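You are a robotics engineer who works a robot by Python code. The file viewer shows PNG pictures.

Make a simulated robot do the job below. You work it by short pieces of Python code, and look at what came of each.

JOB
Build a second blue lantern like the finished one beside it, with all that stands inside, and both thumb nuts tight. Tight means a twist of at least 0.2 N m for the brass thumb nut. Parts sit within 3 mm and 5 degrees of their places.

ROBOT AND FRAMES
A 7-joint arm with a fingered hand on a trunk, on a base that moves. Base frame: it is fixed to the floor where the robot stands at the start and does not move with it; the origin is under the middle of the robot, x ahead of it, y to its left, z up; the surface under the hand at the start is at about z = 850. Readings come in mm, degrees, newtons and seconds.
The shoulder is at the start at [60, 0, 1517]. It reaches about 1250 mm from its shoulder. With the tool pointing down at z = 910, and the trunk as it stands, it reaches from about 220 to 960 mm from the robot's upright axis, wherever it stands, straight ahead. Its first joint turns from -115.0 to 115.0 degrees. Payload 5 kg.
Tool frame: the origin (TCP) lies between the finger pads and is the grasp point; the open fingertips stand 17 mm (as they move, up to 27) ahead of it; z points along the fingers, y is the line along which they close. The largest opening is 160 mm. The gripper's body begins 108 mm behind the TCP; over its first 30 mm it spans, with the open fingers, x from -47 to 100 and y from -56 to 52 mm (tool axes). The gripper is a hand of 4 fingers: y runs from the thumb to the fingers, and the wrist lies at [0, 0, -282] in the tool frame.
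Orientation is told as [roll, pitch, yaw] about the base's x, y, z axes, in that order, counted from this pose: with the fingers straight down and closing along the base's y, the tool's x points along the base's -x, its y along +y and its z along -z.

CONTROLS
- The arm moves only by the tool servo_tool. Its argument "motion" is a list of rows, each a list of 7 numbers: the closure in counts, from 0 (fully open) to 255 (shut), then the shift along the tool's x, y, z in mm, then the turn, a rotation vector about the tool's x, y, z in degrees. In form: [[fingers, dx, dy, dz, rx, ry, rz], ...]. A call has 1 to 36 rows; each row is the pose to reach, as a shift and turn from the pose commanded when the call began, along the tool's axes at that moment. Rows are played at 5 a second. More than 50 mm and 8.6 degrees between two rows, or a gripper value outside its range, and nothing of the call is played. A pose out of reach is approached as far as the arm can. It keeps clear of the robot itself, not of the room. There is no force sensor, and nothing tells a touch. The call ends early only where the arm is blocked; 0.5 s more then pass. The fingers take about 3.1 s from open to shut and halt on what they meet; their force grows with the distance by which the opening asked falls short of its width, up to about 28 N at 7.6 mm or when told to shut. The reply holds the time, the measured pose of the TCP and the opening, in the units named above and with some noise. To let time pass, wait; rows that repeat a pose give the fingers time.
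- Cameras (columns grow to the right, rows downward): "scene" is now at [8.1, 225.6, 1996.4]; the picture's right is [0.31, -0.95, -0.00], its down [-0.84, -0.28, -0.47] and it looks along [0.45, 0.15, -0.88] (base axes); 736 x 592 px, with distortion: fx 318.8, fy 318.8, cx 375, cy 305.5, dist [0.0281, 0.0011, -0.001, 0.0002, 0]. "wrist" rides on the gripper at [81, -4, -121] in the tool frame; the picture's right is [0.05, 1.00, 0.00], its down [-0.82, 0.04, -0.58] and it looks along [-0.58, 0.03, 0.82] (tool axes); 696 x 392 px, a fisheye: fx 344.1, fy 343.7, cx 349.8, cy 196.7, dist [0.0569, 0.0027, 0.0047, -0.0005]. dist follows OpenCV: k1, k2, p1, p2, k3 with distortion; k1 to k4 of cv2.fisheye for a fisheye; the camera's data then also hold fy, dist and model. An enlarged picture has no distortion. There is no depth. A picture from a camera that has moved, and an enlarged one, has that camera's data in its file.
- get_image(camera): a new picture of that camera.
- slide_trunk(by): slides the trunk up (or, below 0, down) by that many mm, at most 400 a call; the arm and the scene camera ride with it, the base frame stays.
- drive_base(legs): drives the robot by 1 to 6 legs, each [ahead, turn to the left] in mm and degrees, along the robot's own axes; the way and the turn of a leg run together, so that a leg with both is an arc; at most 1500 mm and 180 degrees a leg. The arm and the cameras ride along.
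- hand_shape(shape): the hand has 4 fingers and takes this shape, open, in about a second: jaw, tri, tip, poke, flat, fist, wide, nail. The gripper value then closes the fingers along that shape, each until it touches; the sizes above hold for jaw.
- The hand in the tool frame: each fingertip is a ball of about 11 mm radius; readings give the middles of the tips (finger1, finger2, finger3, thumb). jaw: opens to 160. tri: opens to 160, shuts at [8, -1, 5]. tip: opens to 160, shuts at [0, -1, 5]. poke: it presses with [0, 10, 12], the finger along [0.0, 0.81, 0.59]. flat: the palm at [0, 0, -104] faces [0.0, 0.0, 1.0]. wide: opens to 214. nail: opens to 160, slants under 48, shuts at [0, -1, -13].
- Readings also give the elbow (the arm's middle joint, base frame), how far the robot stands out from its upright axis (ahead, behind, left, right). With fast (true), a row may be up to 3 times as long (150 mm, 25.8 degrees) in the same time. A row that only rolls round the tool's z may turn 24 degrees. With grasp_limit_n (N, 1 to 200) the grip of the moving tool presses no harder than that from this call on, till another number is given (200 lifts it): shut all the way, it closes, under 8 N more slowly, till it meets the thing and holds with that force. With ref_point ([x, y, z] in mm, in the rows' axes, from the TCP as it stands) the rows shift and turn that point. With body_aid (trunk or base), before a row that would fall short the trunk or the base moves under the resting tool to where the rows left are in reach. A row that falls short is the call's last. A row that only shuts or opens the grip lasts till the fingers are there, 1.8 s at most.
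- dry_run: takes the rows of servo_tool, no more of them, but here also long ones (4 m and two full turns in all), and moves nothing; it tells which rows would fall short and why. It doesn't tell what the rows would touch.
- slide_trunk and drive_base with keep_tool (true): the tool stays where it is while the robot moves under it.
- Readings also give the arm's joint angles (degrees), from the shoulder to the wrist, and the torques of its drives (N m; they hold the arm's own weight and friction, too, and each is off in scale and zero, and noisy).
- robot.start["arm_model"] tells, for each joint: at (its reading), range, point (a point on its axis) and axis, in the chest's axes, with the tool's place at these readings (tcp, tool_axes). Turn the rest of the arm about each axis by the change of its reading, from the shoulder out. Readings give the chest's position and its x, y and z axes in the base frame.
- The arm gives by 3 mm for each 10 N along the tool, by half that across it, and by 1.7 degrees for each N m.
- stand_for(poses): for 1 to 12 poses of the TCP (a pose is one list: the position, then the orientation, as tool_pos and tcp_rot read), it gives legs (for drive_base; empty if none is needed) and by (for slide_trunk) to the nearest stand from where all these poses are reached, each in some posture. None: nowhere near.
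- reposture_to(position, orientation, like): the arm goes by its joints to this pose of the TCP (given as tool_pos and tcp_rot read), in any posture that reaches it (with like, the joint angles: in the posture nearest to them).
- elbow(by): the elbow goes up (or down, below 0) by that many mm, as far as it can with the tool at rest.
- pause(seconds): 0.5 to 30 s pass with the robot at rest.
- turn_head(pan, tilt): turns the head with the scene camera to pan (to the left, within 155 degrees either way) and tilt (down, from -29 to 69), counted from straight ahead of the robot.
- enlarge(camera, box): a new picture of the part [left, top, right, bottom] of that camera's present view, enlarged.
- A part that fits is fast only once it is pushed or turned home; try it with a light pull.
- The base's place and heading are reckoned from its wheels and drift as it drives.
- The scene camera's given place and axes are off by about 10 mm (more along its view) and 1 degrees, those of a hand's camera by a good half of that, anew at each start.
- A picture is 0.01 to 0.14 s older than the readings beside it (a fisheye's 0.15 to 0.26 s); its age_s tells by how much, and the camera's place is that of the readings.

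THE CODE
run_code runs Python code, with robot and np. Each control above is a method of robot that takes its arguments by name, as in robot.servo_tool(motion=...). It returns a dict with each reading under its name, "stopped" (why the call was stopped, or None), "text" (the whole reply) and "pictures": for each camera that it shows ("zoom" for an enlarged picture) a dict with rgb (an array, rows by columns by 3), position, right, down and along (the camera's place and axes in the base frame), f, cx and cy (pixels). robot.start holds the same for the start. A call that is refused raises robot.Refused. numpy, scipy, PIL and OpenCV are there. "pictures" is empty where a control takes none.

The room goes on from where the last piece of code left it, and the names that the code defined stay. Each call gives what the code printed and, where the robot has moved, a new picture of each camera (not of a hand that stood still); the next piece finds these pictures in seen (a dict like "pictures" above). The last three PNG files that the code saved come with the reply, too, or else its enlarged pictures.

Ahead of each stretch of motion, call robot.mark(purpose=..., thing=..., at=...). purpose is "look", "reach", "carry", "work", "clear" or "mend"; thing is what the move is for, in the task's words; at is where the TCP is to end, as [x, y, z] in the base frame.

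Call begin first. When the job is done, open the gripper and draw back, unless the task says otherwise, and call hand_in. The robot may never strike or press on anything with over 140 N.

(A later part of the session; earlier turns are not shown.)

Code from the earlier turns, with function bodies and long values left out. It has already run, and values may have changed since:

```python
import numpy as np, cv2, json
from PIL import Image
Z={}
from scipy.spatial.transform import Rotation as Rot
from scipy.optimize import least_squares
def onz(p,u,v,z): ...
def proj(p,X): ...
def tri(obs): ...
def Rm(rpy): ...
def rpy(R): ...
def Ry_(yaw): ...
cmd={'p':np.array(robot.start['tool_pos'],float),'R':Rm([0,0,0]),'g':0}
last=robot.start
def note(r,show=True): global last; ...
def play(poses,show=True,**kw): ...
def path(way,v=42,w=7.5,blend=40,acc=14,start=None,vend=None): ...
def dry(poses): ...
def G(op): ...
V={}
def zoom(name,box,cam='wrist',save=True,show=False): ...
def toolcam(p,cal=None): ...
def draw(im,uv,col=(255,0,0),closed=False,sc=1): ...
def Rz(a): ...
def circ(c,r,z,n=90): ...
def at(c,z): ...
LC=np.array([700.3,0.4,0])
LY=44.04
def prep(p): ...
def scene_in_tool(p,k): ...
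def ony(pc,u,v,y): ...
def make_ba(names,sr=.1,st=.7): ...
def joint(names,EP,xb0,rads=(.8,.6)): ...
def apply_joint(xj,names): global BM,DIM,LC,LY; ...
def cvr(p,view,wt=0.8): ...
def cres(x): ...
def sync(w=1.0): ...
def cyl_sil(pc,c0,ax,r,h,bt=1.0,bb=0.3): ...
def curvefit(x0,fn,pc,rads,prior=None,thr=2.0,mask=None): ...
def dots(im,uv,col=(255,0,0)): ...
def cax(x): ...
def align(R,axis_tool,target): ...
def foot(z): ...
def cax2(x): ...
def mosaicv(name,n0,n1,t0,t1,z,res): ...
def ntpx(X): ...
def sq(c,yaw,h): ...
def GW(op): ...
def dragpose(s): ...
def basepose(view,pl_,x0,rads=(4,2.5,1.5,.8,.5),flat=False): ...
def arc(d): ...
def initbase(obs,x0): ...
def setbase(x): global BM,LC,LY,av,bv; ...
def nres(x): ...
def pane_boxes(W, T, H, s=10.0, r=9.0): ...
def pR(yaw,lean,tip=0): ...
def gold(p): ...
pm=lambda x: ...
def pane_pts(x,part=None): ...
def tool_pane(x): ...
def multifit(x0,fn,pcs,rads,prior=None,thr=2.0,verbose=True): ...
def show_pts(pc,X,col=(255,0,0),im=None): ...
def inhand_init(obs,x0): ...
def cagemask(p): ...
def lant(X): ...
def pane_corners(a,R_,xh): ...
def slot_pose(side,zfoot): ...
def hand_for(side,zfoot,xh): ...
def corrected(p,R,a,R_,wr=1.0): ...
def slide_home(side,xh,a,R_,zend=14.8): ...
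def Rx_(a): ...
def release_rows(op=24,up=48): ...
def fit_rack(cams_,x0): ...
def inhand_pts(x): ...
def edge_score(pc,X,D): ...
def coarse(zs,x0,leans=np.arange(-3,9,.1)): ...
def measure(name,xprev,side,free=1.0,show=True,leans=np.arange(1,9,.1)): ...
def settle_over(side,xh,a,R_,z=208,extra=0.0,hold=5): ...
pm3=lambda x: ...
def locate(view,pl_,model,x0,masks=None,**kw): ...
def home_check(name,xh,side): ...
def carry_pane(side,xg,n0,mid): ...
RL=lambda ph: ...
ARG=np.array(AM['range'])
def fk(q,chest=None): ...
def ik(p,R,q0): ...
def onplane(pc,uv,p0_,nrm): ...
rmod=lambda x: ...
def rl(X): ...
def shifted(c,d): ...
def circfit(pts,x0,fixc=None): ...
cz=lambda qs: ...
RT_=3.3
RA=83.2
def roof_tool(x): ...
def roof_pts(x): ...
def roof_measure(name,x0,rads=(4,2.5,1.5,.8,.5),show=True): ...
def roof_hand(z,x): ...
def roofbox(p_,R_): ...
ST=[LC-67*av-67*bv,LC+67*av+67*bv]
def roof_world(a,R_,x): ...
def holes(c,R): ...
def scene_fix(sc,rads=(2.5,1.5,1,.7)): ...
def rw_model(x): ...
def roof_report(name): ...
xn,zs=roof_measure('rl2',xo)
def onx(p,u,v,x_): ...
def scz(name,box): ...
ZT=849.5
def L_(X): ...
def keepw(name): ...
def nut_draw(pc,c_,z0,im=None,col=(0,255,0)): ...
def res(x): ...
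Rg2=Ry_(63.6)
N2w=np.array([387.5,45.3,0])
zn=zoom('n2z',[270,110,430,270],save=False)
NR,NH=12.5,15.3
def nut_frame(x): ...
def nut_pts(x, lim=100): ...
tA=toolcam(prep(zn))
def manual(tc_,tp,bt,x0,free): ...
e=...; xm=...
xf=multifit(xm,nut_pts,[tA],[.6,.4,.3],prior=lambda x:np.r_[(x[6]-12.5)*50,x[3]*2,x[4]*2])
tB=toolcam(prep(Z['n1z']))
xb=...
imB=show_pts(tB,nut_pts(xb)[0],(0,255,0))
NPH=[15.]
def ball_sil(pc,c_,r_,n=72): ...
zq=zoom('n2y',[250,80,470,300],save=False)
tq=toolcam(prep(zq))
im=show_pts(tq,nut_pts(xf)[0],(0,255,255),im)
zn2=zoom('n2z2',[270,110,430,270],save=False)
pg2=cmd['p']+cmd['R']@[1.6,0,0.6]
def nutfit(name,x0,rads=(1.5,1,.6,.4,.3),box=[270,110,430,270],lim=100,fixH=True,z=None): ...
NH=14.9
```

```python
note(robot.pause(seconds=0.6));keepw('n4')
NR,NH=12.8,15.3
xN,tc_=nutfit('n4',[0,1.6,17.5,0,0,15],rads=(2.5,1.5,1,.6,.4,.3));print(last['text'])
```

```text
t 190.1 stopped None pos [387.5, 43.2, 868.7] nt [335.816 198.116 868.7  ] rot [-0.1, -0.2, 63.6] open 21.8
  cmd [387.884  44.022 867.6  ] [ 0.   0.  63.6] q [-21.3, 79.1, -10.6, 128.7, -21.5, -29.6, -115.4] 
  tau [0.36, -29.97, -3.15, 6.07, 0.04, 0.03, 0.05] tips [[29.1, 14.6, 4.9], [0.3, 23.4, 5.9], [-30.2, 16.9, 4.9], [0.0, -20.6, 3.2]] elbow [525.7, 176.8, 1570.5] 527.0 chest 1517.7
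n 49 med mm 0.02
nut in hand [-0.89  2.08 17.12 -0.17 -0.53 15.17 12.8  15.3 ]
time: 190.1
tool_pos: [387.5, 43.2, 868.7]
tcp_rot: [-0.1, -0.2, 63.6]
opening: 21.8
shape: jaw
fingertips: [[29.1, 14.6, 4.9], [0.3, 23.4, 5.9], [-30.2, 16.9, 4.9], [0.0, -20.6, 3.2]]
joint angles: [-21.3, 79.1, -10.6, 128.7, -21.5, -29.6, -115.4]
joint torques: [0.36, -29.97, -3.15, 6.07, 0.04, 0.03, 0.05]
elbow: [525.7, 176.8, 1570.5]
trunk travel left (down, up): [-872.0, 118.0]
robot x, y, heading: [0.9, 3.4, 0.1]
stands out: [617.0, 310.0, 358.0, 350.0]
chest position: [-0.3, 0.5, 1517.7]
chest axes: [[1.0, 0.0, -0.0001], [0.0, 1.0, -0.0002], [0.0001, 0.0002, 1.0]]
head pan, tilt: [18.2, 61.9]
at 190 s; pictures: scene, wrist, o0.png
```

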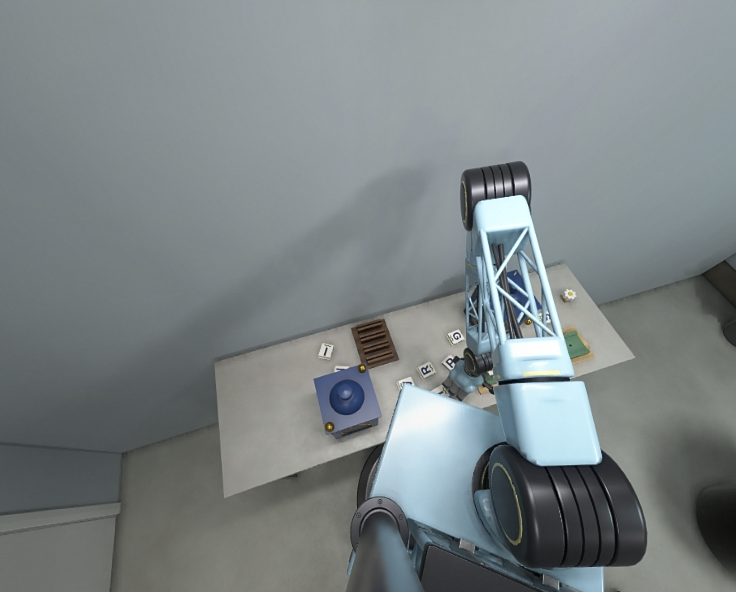

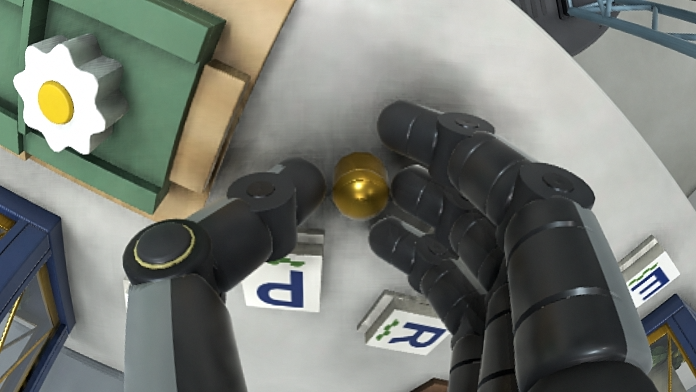

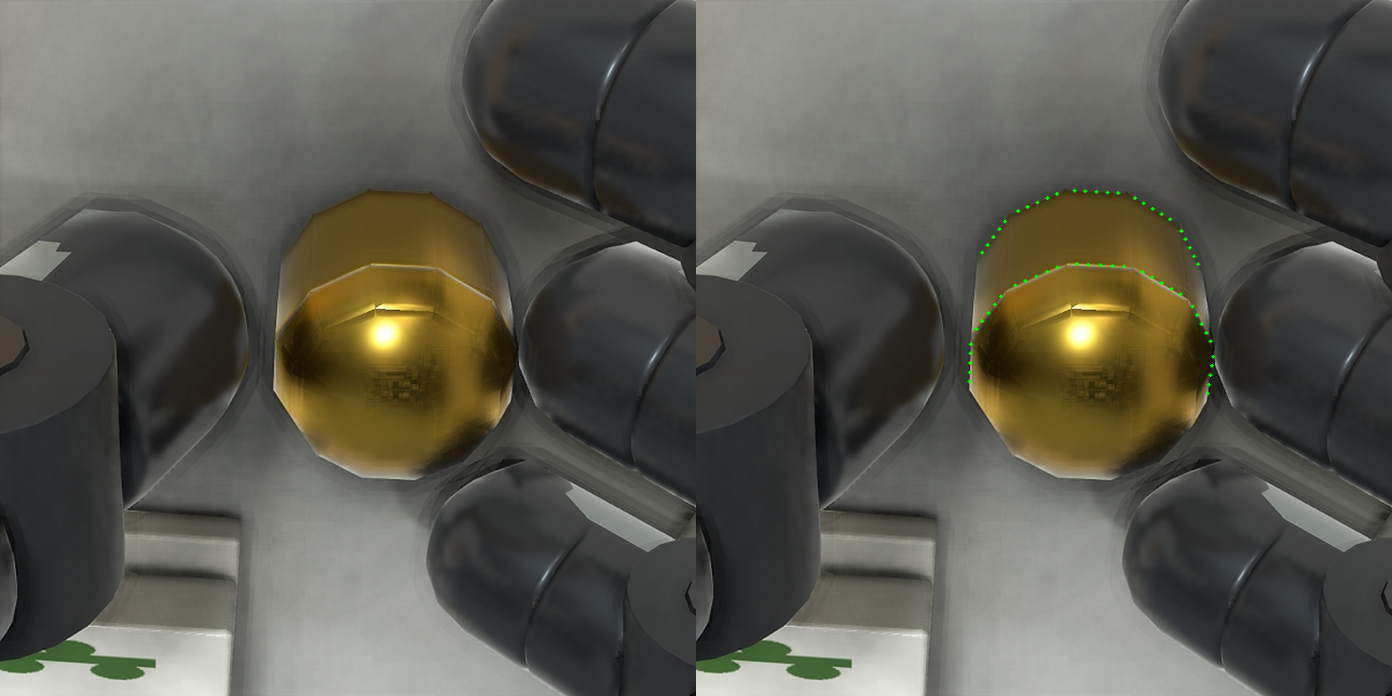

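```python
pg3=cmd['p']+[0,0,2.0]
play([(pg3,Rg2,G(10))]*4);keepw('n5')
xN,tc_=nutfit('n5',xN,rads=(2.5,1.5,1,.6,.4,.3))
```

```text
t 191.0 stopped None pos [388.0, 43.8, 870.1] nt [336.576 197.937 870.1  ] rot [-0.1, -0.2, 63.6] open 17.4
  cmd [387.884  44.022 869.6  ] [ 0.   0.  63.6] q [-21.3, 78.9, -10.6, 128.9, -21.6, -29.5, -115.4] 
  tau [-0.14, -30.52, -3.49, 5.64, 0.26, 0.03, 0.06] tips [[29.3, 9.2, 5.1], [-0.3, 25.2, 7.1], [-30.1, 10.8, 4.2], [0.8, -19.0, 2.6]] elbow [527.1, 174.9, 1573.3] 527.0 chest 1517.7
n 42 med mm 0.02
nut in hand [-0.92  2.94 17.78  4.51  1.05 15.14 12.8  15.3 ]
at 191 s; pictures: scene, wrist, o0.png
```

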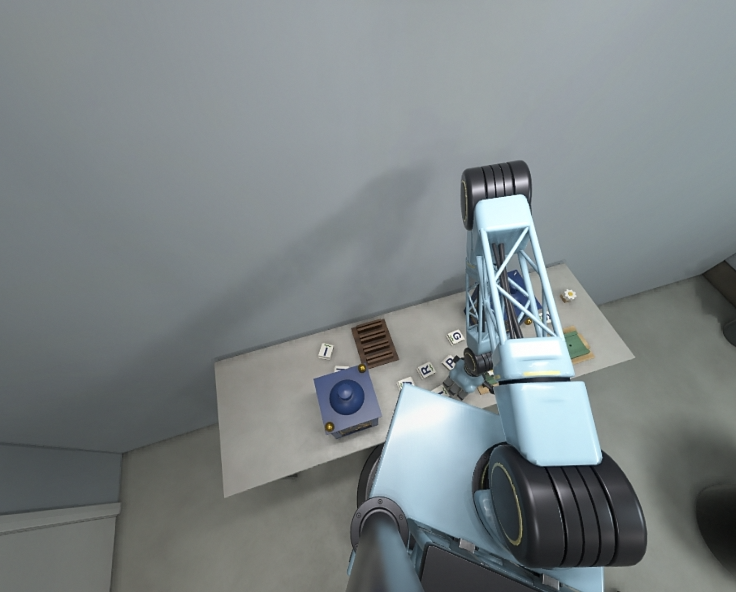

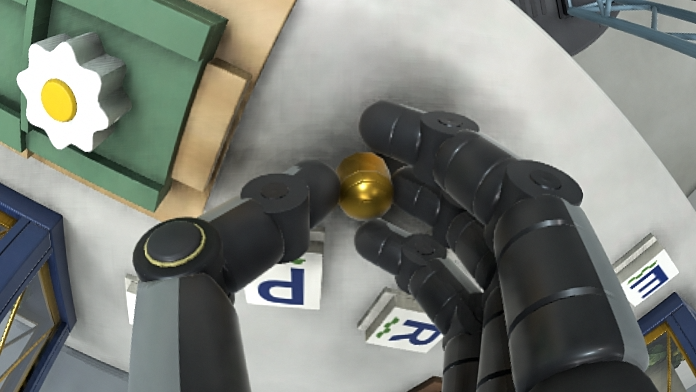

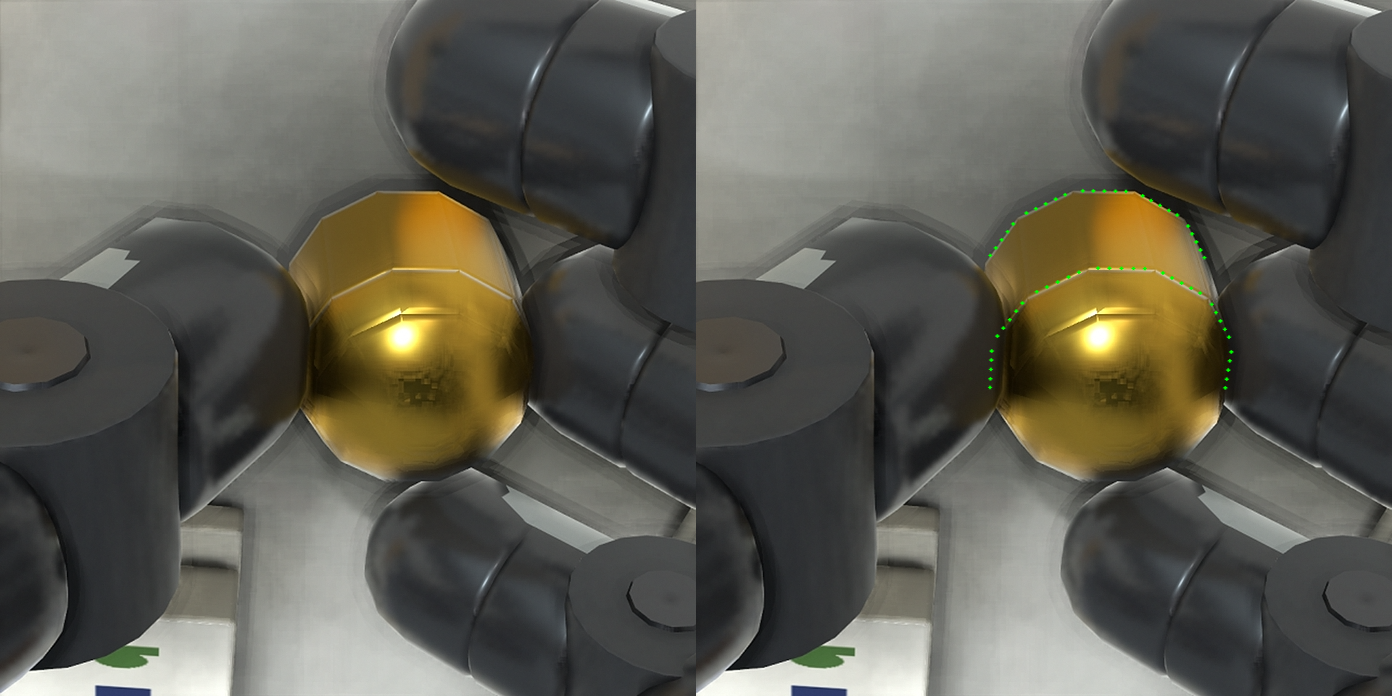

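```python
def nut_hand(c_,zb,yaw,x):
    """TCP pose that puts the nut's underside centre at (c_,zb), axis upright"""
    cn,Rn=nut_frame(x);Rh=Ry_(yaw)@Rn.T
    return at(c_,zb)-Rh@cn,Rh
pA=cmd['p'].copy();gN=G(10)
pH,RH=nut_hand(ST[0]+np.array([-10,0,0]),1070.8+36,88,xN);print(pH,rpy(RH))
way=[(pA+[0,0,22],Rg2,gN,8),(pA+[3,0,90],Rg2,gN,35),([440,30,1095],Ry_(76),gN),(pH+[-50,8,14],RH,gN,30),(pH,RH,gN,18)]
Pp=path(way,blend=[8,50,50,25,0]);Pp+=[Pp[-1]]*2;print(len(Pp));dry(Pp)
for p_,R_,g_ in Pp: print(p_.round(0),end='; ')
q_,e_=ik(pH,RH,np.array(last['joint angles']));print(q_,e_,ARG)
```

```text
[ 580.21    -8.352 1124.277] [ 4.512 -1.048 87.959]
18
every row is in reach
fingertips at the last pose, as now bent (base frame): [[569.0, -39.0, 1121.0], [554.0, -8.0, 1120.0], [569.0, 21.0, 1122.0], [598.0, -10.0, 1121.0]]
[388.  44. 876.]; [388.  44. 884.]; [388.  44. 892.]; [389.  44. 909.]; [391.  44. 939.]; [398.  42. 975.]; [ 411.   38. 1014.]; [ 425.   34. 1053.]; [ 444.   28. 1086.]; [ 466.   21. 1106.]; [ 491.   13. 1120.]; [ 517.    4. 1131.]; [ 537.   -1. 1134.]; [ 555.   -4. 1131.]; [ 572.   -7. 1127.]; [ 580.   -8. 1124.]; [ 580.   -8. 1124.]; [ 580.   -8. 1124.]; [ -43.743   66.394  -56.412  120.182 -101.371  -53.213  -61.941] 0.004832006012538235 [[-112.  112.]
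 [ -18.  155.]
 [-147.  147.]
 [   2.  147.]
 [-164.  164.]
 [-115.  115.]
 [-172.  172.]]
at 191 s; pictures: scene, wrist
```

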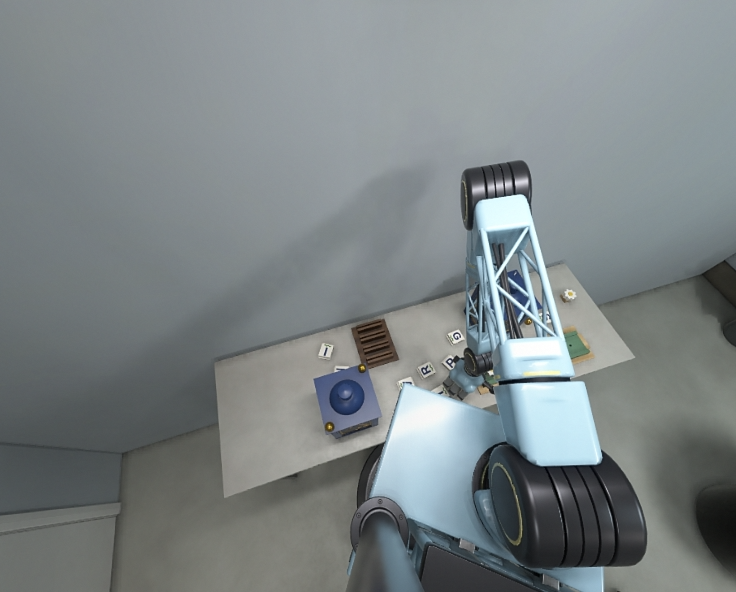

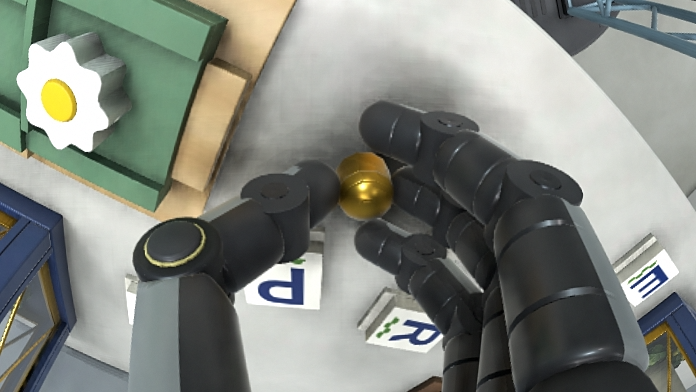

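```python
robot.mark(purpose='carry',thing='brass thumb nut',at=[590,-7,1080])
play(Pp);keepw('n6')
xN,tc_=nutfit('n6',xN,rads=(2,1.5,1,.6,.4,.3))
zs_=zoom('n6s',[270,60,430,220],save=False);Image.fromarray(zs_['rgb']).save('o1.png')
```

```text
t 194.9 stopped None pos [579.6, -11.6, 1124.8] nt [ 456.532  357.28  1124.8  ] rot [4.2, -1.0, 87.9] open 14.2
  cmd [ 580.21    -8.352 1124.277] [ 4.512 -1.048 87.959] q [21.9, 47.9, 23.8, 120.5, -43.1, 24.8, -141.6] 
  tau [-0.12, -32.39, 4.15, -5.78, 0.3, 0.03, 0.12] tips [[29.9, 8.1, 3.6], [0.1, 23.6, 6.1], [-29.9, 9.9, 4.5], [-0.2, -18.7, 2.7]] elbow [437.0, -131.3, 1819.4] 271.0 chest 1517.2
n 30 med mm 0.02
nut in hand [-9.52  4.96 36.15  0.57  6.98 15.16 12.8  15.3 ]
at 195 s; pictures: scene, wrist, o0.png, o1.png
```

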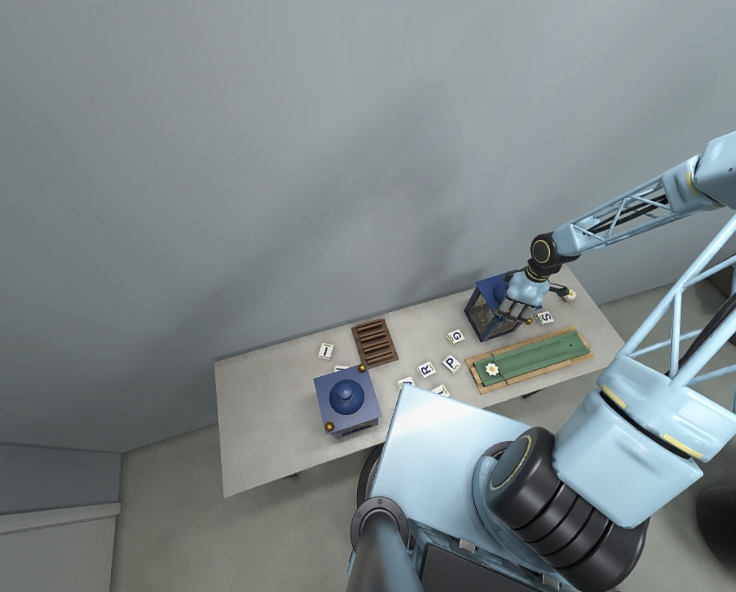

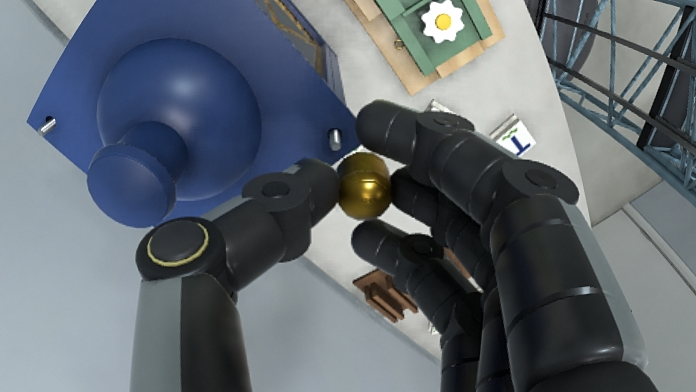

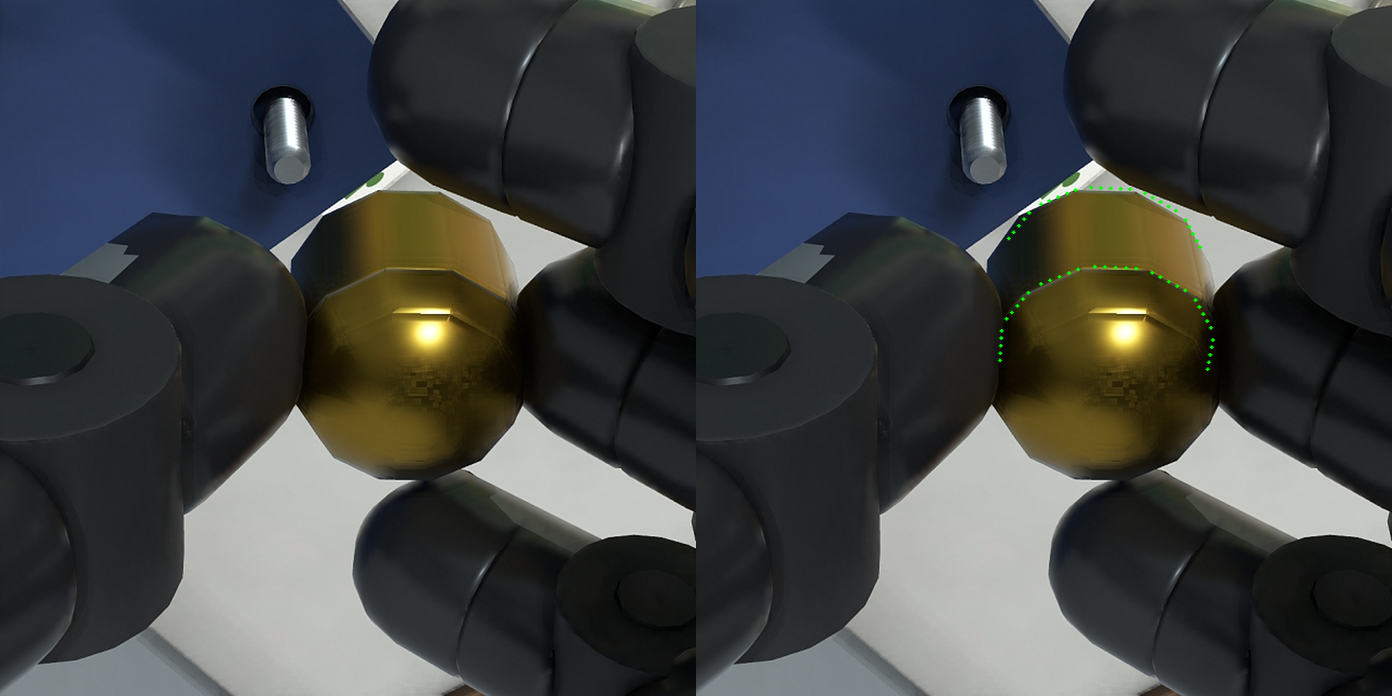

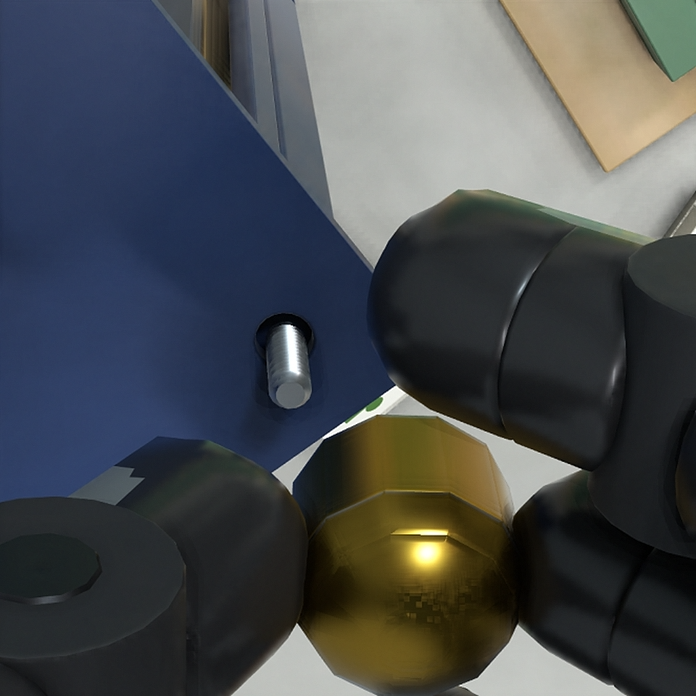

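```python
xm,e=manual(tc_,{0:(453,270),-1:(387,268),1:(506,301),-2:(327,299)},{0:(438,192),-1:(378,190),-2:(323,217),1:(489,219)},[-.9,2.9,17.8,4.5,1,15,12.8,15.3],[0,1,2,3,4,5]);print(xm,e.round(0))
xN,tc_=nutfit('n6',xm,rads=(.5,.4,.3),lim=70,z=17.8)
# roof seen from the hand: x = TCP correction (world shift, world rotvec) applied to the reading
def wcam(tc_,pT,RT):
    q={k:v for k,v in tc_.items()};q['position']=pT+RT@tc_['position']
    for k in('right','down','along'): q[k]=RT@tc_[k]
    return q
RC=at(LC,1054);RYAW=[LY]
def roof_w(a_,b_,z_): # roof coordinates (a, b, height over the underside) -> world
    return RC+Rz(RYAW[0])@np.array([a_,-b_,z_],float)
def roof_edges():
    X=[];D=[]
    for s_ in np.linspace(-82,82,83):
        for q,d in(((RA,s_),(0,1)),((-RA,s_),(0,1)),((s_,RA),(1,0)),((s_,-RA),(1,0))):
            X.append(roof_w(*q,RT_));D.append(roof_w(*d,0)-RC)
    for sg in(1,-1):
        for a_ in np.radians(np.arange(0,360,15)):
            X.append(roof_w(sg*67.2+4.4*np.cos(a_),sg*67.2+4.4*np.sin(a_),RT_));D.append(roof_w(-np.sin(a_),np.cos(a_),0)-RC)
    return np.array(X),np.array(D)
zr=zoom('n6r',[10,0,390,260],save=False);tr=toolcam(prep(zr));pT=np.array(last['tool_pos']);RT=Rm(last['tcp_rot'])
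Xr,Dr=roof_edges()
im=show_pts(wcam(tr,pT,RT),Xr,(0,255,0));im2=show_pts(wcam(toolcam(prep(zs_)),pT,RT),Xr,(0,255,0))
Image.fromarray(np.hstack([im,im2])).save('o1.png')
```

```text
[-1.378  3.219 18.716  2.578  2.105 14.269 12.8   15.3  ] [ 0.  1. -1.  2.  1. -2.  0. -2.  1. -0. -1.  1. -0. -0. -0.  0.]
n 37 med mm 0.02
nut in hand [-0.87  3.16 17.83  1.83  1.65 14.29 12.8  15.3 ]
at 195 s; pictures: o0.png, o1.png
```

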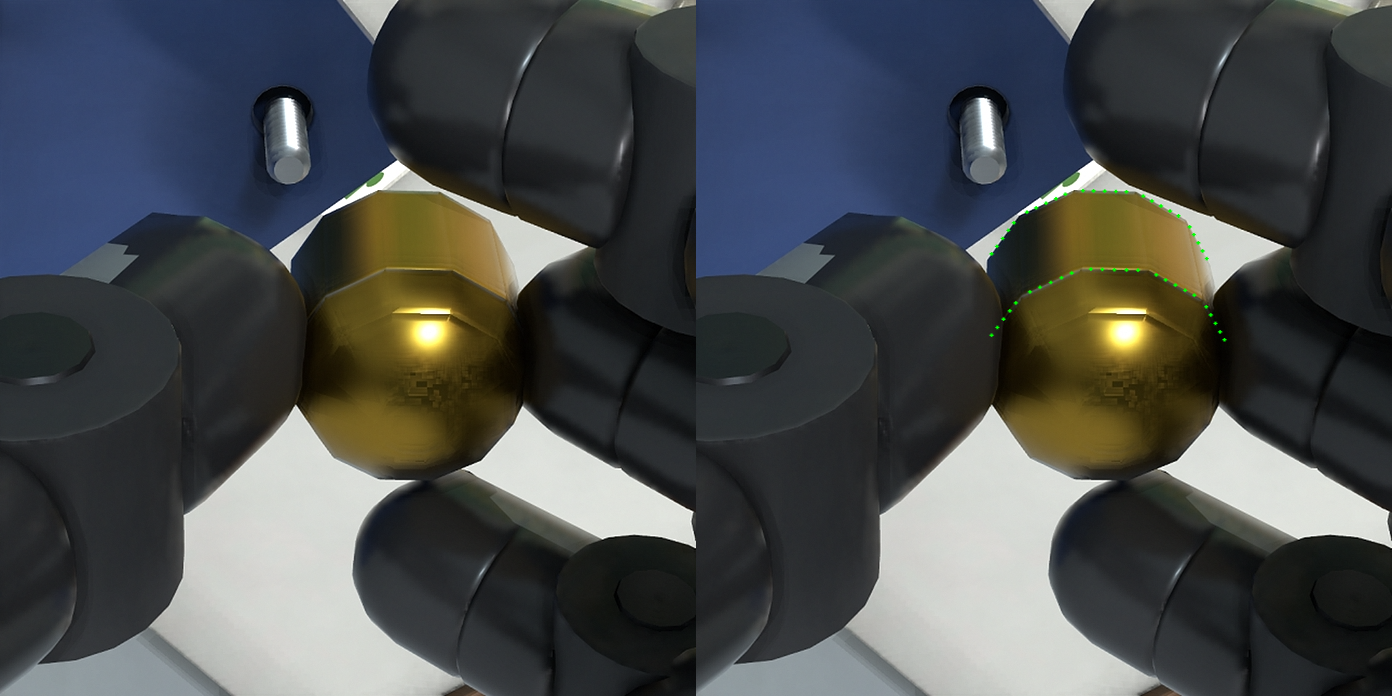

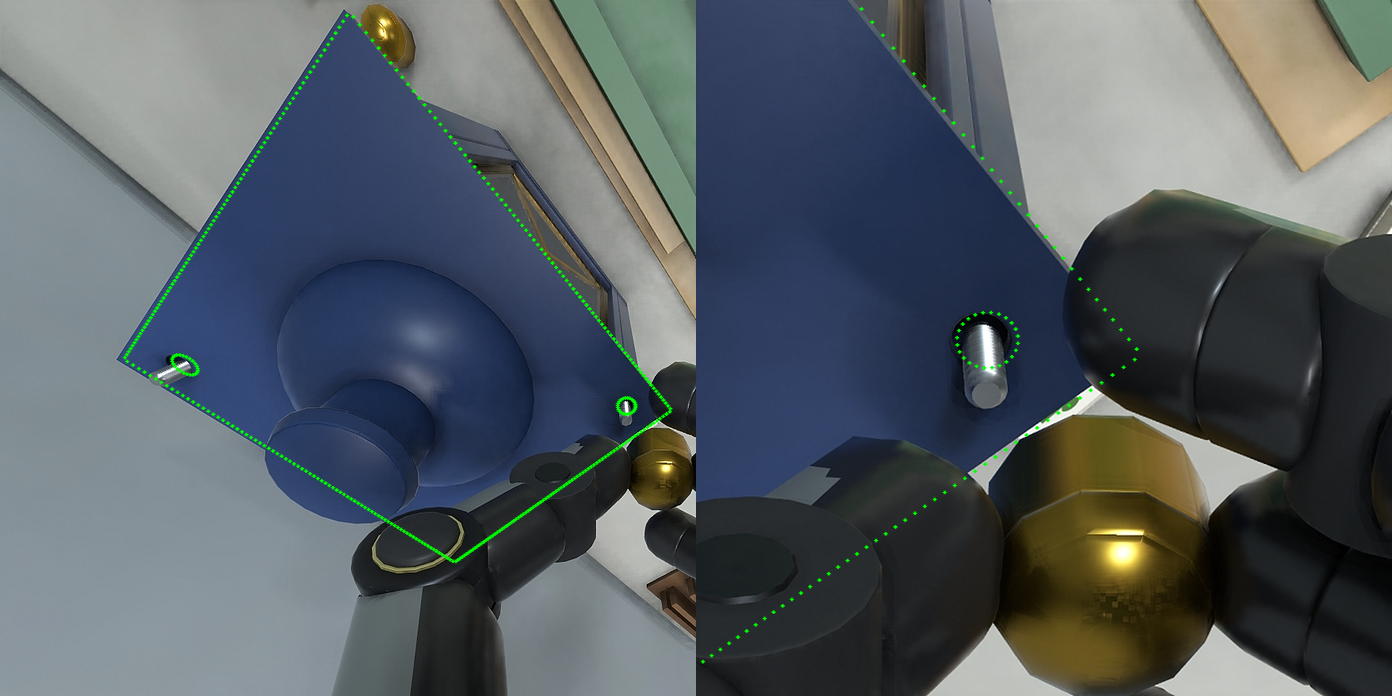

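```python
def seg_dist(o,X,A,B_):
    # least distance between the sight lines o->X and the segment A-B
    ds=[]
    for s_ in np.linspace(0,1,8):
        c_=np.array(A)+(np.array(B_)-np.array(A))*s_;d_=X-o;L=np.linalg.norm(d_,axis=1);d_=d_/L[:,None];t_=np.clip(d_@(c_-o),0,L);ds.append(np.linalg.norm(o+d_*t_[:,None]-c_,axis=1))
    return np.min(ds,axis=0)
def hand_caps(tips):
    caps=[]
    for (x_,y_,z_) in tips[:3]:
        y_=y_+(2 if abs(x_)<5 else 0);dip=[x_,30.2+(y_-10)*.8,-14];pip=[x_,49+(y_-10)*.6,-48.5]
        caps+=[([x_,y_,z_],dip,12.5),(dip,pip,16),(pip,[x_,36,-110],17)]
    y_=min(tips[3][1],-22);dip=[0,-32.6+(y_+22)*.8,-18];pip=[0,-57+(y_+22)*.6,-50]
    return caps+[([0,y_,4],dip,14),(dip,pip,18),(pip,[0,-40,-110],20)]
def handpose(name,boxes,rads=(3,2,1.2,.7,.4),nutc=None,show='o1.png',x0=None):
    pT=np.array(last['tool_pos']);RT=Rm(last['tcp_rot']);tcs=[toolcam(prep(zoom(name+'r%d'%i,b,save=False))) for i,b in enumerate(boxes)]
    Xr,Dr=roof_edges();o=tcs[0]['position']
    def pose(x): return pT+x[:3],Rot.from_rotvec(x[3:],degrees=True).as_matrix()@RT
    Xt=(Xr-pT)@RT;vis=np.ones(len(Xr),bool)
    caps=hand_caps(last['fingertips'])+[(RT.T@(RC+[0,0,66]-pT),RT.T@(RC+[0,0,66]-pT),27),(RT.T@(RC+[0,0,20]-pT),RT.T@(RC+[0,0,50]-pT),22),(RT.T@(RC+[0,0,-12]-pT),RT.T@(RC+[0,0,-12]-pT),50)]
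    for c_ in (nutc or []): caps.append((np.array(c_)+[0,0,-2],np.array(c_)+[0,0,-14],15))
    for A,B_,r_ in caps: vis&=seg_dist(o,Xt,A,B_)>r_
    for s_ in ST: vis&=seg_dist(o,Xt,RT.T@(at(s_,1058)-pT),RT.T@(at(s_,1071)-pT))>3.8
    def fn(x):
        p_,R_=pose(x);return (Xr[vis]-p_)@R_,Dr[vis]@R_
    x=multifit(np.zeros(6) if x0 is None else x0,fn,tcs,list(rads),prior=lambda x:np.r_[x[:3]/4,x[3:]/.25]);p_,R_=pose(x)
    print('hand against the roof: shift',x.round(2),'TCP',p_.round(2),rpy(R_).round(2))
    if show: Image.fromarray(np.hstack([show_pts(c,fn(x)[0],(0,255,0)) for c in tcs])).save(show)
    return p_,R_,[wcam(c,p_,R_) for c in tcs]
pW,RW,wcs=handpose('n6',[[10,0,390,260],[270,60,430,220],[10,70,110,170]],nutc=[xN[:3]])
```

```text
n 220 med mm 0.04
hand against the roof: shift [-0.32 -0.5  -3.33  0.22 -0.23  0.29] TCP [ 579.28  -12.1  1121.47] [ 3.98 -1.23 88.19]
at 195 s; pictures: none, as the robot has not moved
```

```python
z0=toolcam(prep(zoom('n6t0',[320,118,352,160],save=False)));z1=toolcam(prep(zoom('n6t1',[28,108,68,148],save=False)))
c0,c1=wcam(z0,pW,RW),wcam(z1,pW,RW);ims=[]
for c_,s_ in((c0,ST[0]),(c1,ST[1])):
    im=show_pts(c_,Xr,(0,255,0))
    for r_,z_ in((2.1,1070.8),(3,1069.9),(3,1057.3)): draw(im,proj(c_,circ(s_,r_,z_)),(255,0,0))
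    ims.append(im)
Image.fromarray(np.hstack(ims)).save('o0.png')
Image.fromarray(np.hstack([show_pts(c_,Xr,(0,255,0)) for c_ in wcs[:2]])).save('o1.png')
```

```text
at 195 s; pictures: o0.png, o1.png
```

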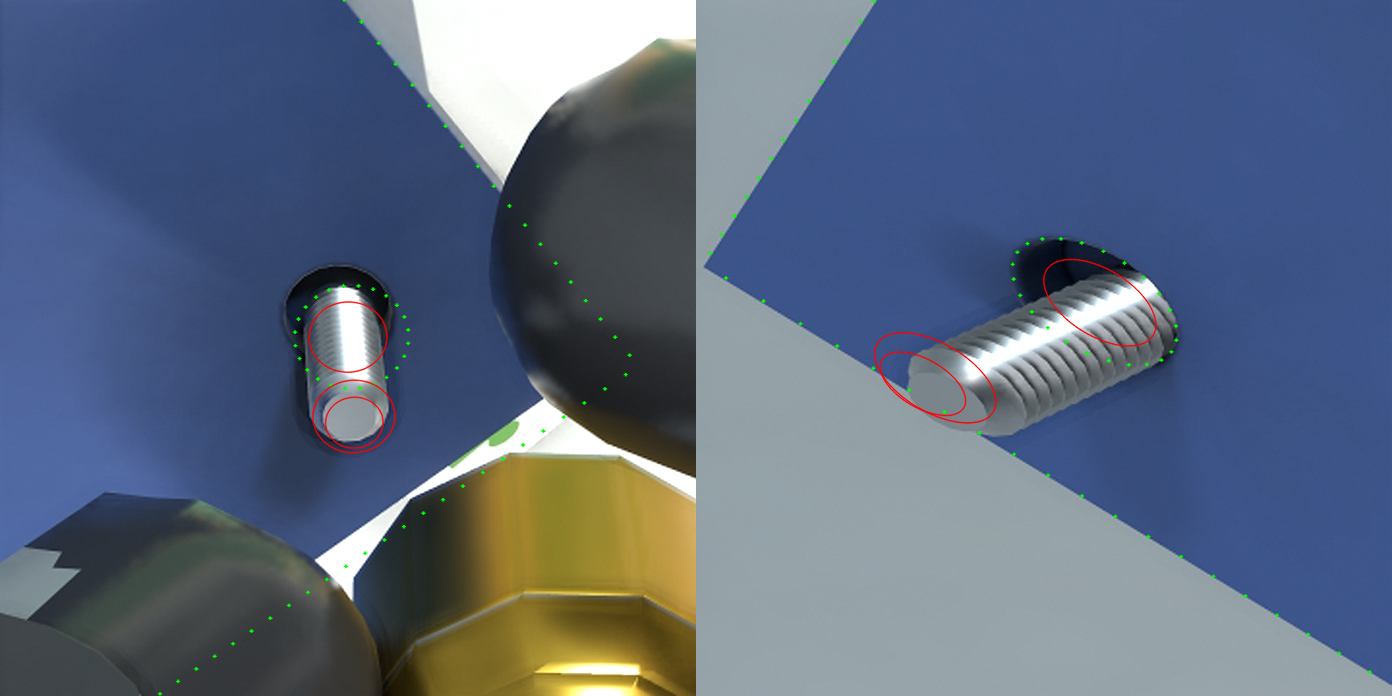

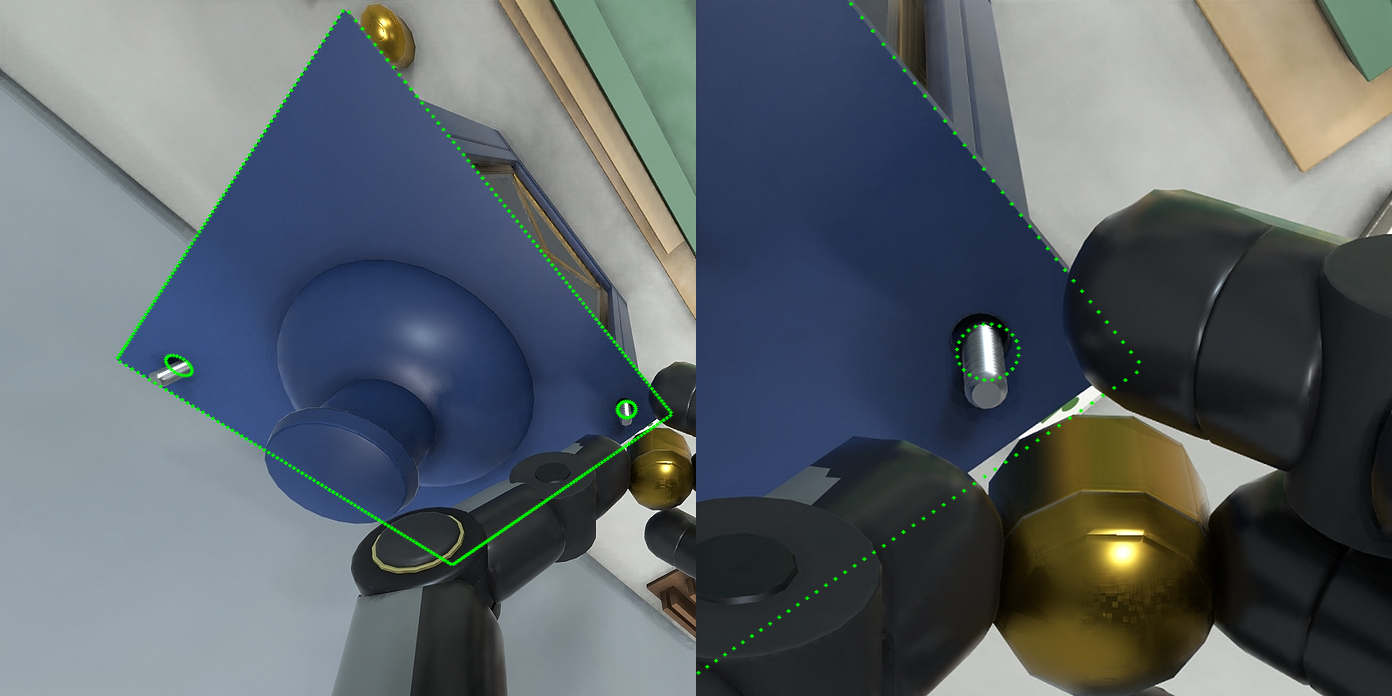

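```python
pT=np.array(last['tool_pos']);RT=Rm(last['tcp_rot'])
obs_=[(z0,roof_w(-67.2,-67.2,RT_),(338,315)),(z1,roof_w(67.2,67.2,RT_),(398,302)),(z1,roof_w(RA,RA,RT_),(8,266)),(tr,roof_w(-RA,RA,RT_),(344.5,10))]
def rs(x):
    p_=pT+x[:3];R_=Rot.from_rotvec(x[3:],degrees=True).as_matrix()@RT;e=[]
    for c_,X_,uv in obs_: Xt=(X_-p_)@R_;e+=list((proj(c_,Xt)[0]-uv)*np.linalg.norm(Xt-c_['position'])/c_['f']/.15)
    return np.r_[e,x[3:]/.3]
s_=least_squares(rs,np.zeros(6));print(s_.x,s_.fun.round(1))
pW,RW,wcs=handpose('n6',[[10,0,390,260],[270,60,430,220],[10,70,110,170],[320,118,352,160]],rads=(.8,.5,.4),nutc=[xN[:3]],x0=s_.x,show=None)
c0,c1=wcam(z0,pW,RW),wcam(z1,pW,RW);ims=[]
for c_,s_ in((c0,ST[0]),(c1,ST[1])):
    im=show_pts(c_,Xr,(0,255,0))
    for r_,z_ in((2.1,1070.8),(3,1069.9),(3,1057.3)): draw(im,proj(c_,circ(s_,r_,z_)),(255,0,0))
    ims.append(im)
Image.fromarray(np.hstack(ims)).save('o0.png')
Image.fromarray(np.hstack([show_pts(c_,Xr,(0,255,0)) for c_ in wcs[:2]])).save('o1.png')
```

```text
[-0.647  0.321 -0.197 -0.195  0.387  0.06 ] [-0.7  0.5  1.  -0.  -0.5  0.2  0.  -0.4 -0.6  1.3  0.2]
n 256 med mm 0.04
hand against the roof: shift [-0.76  0.47 -1.   -0.16  0.2   0.04] TCP [ 578.84  -11.13 1123.8 ] [ 4.39 -0.83 87.94]
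at 195 s; pictures: o0.png, o1.png
```

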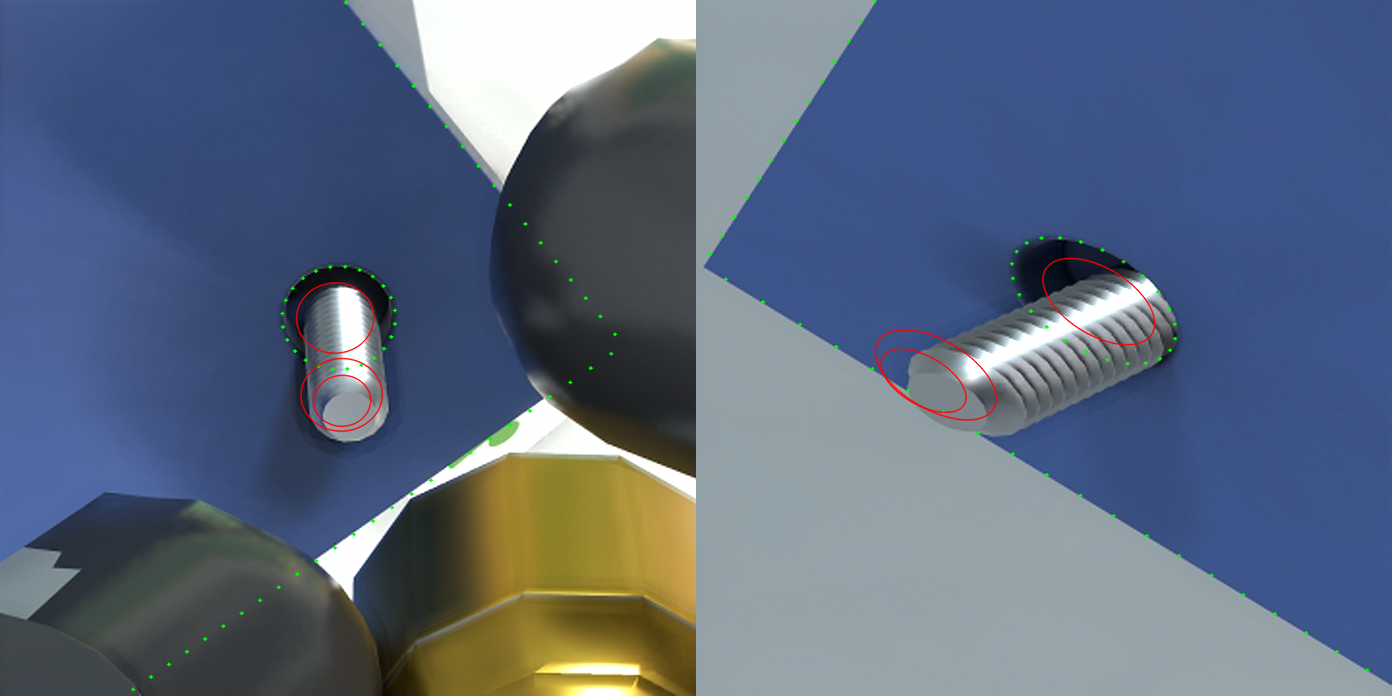

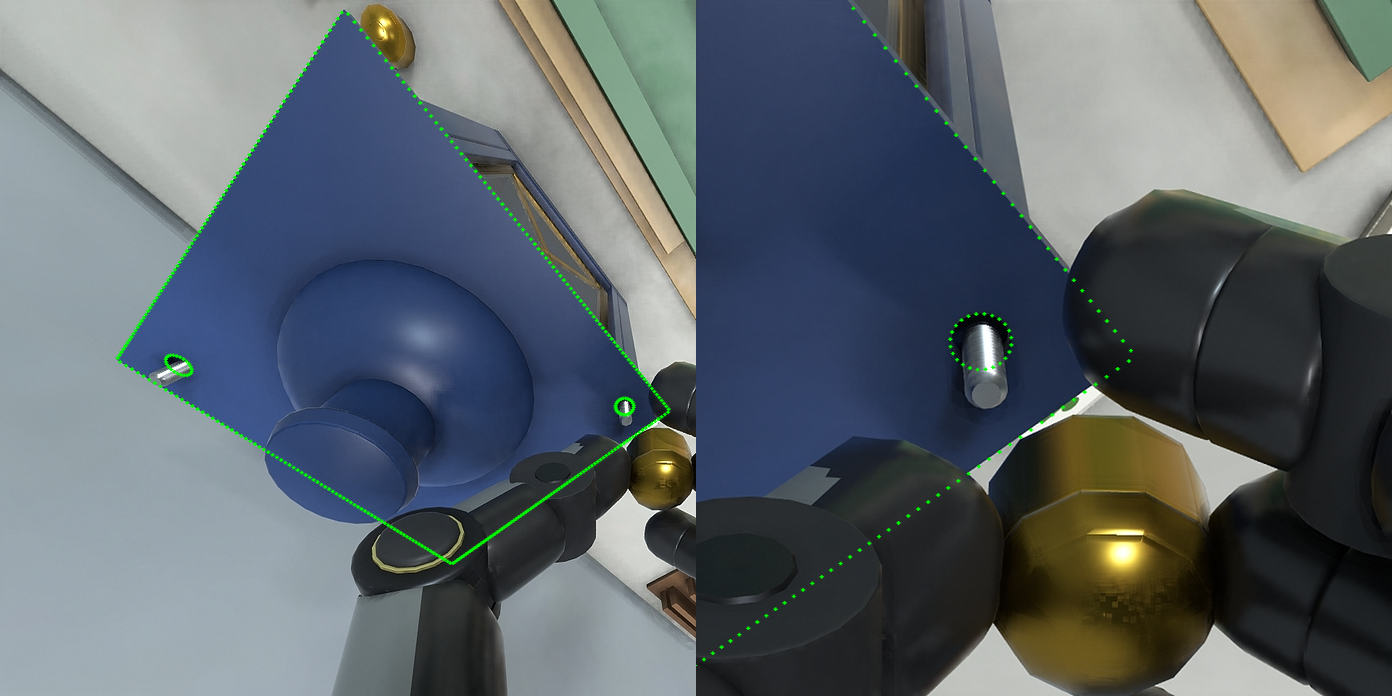

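```python
th=toolcam(Z['rl2h']);_,Rr,pr_=roof_tool(xn)
# tool pose of view rl2 in the present roof-anchored world
Rroof=Ry_(RYAW[0]);RTo=Rroof@Rr.T;pTo=RC-RTo@pr_
co=wcam(th,pTo,RTo)
print('hole check',onz(co,251,403,1057.3)-roof_w(-67.2,-67.2,RT_))
X0,e=tri([(co,319,445),(c0,347,411)]);print('near tip',X0,e,X0-at(ST[0],0))
for z_ in(1070,1070.8): print(z_,onz(c0,347,411,z_)-at(ST[0],0),onz(c1,240,394,z_)-at(ST[1],0))
print('nut now',pW+RW@xN[:3])
```

```text
hole check [-0.375  0.165  0.   ]
near tip [ 585.524   -5.741 1070.732] [0.264 0.264] [  -0.4      1.214 1070.732]
1070 [  -0.424    1.308 1070.   ] [   0.674    1.227 1070.   ]
1070.8 [  -0.392    0.877 1070.8  ] [  -0.179    0.898 1070.8  ]
nut now [ 574.366   -9.845 1106.28 ]
at 195 s; pictures: none, as the robot has not moved
```

```python
SS=[ST[0]+np.array([-.39,.88,0]),ST[1]+np.array([-.18,.9,0])]
off=np.array([-1.1,-1.6,-.3])
pH,RH=nut_hand(SS[0],1070.8+3.5,88,xN);pH=pH-off;print(pH,rpy(RH))
Pp=path([(pH+[0,0,12],RH,gN,12),(pH,RH,gN,6)],v=12,blend=6,acc=5);Pp+=[Pp[-1]]*2;print(len(Pp))
play(Pp);keepw('n7')
xN2,tc_=nutfit('n7',xN,rads=(.6,.4,.3),lim=70,z=17.8)
BOX=[[10,0,390,260],[200,40,400,240]]
pW,RW,wcs=handpose('n7',BOX,rads=(2,1.2,.8,.5,.4),nutc=[xN[:3]],x0=np.array([-.76,.47,-1,-.16,.2,0]))
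def nutrep(pW,RW,x,k):
    cn,Rn=nut_frame(x);d=pW+RW@cn-at(SS[k],1070.8);up=RW@Rn@[0,0,-1];print('nut underside minus stud tip',d.round(2),'lean',np.degrees(up[:2]).round(1));return d,up
nutrep(pW,RW,xN2,0)
```

```text
[ 590.309   -5.988 1092.288] [ 1.832 -1.649 87.974]
8
t 196.6 stopped None pos [589.8, -7.0, 1091.8] nt [ 467.451  359.726 1091.8  ] rot [1.7, -1.5, 87.9] open 14.0
  cmd [ 590.309   -5.988 1092.288] [ 1.832 -1.649 87.974] q [18.3, 50.5, 19.4, 119.9, -46.6, 18.7, -138.1] 
  tau [-0.48, -33.91, 2.87, -4.49, 0.25, 0.01, 0.1] tips [[29.9, 8.1, 3.6], [0.1, 23.6, 6.1], [-29.9, 9.9, 4.5], [-0.2, -18.7, 2.7]] elbow [455.9, -114.5, 1801.1] 296.0 chest 1517.2
n 42 med mm 0.02
nut in hand [-0.83  3.14 17.79  1.48  1.85 14.4  12.8  15.3 ]
n 151 med mm 0.02
hand against the roof: shift [-1.02 -1.37 -1.21  0.05 -0.05  0.25] TCP [ 588.78   -8.37 1090.59] [ 1.65 -1.55 88.15]
nut underside minus stud tip [-0.36 -0.87  2.12] lean [0.2 0.3]
at 197 s; pictures: scene, wrist, o0.png, o1.png
```

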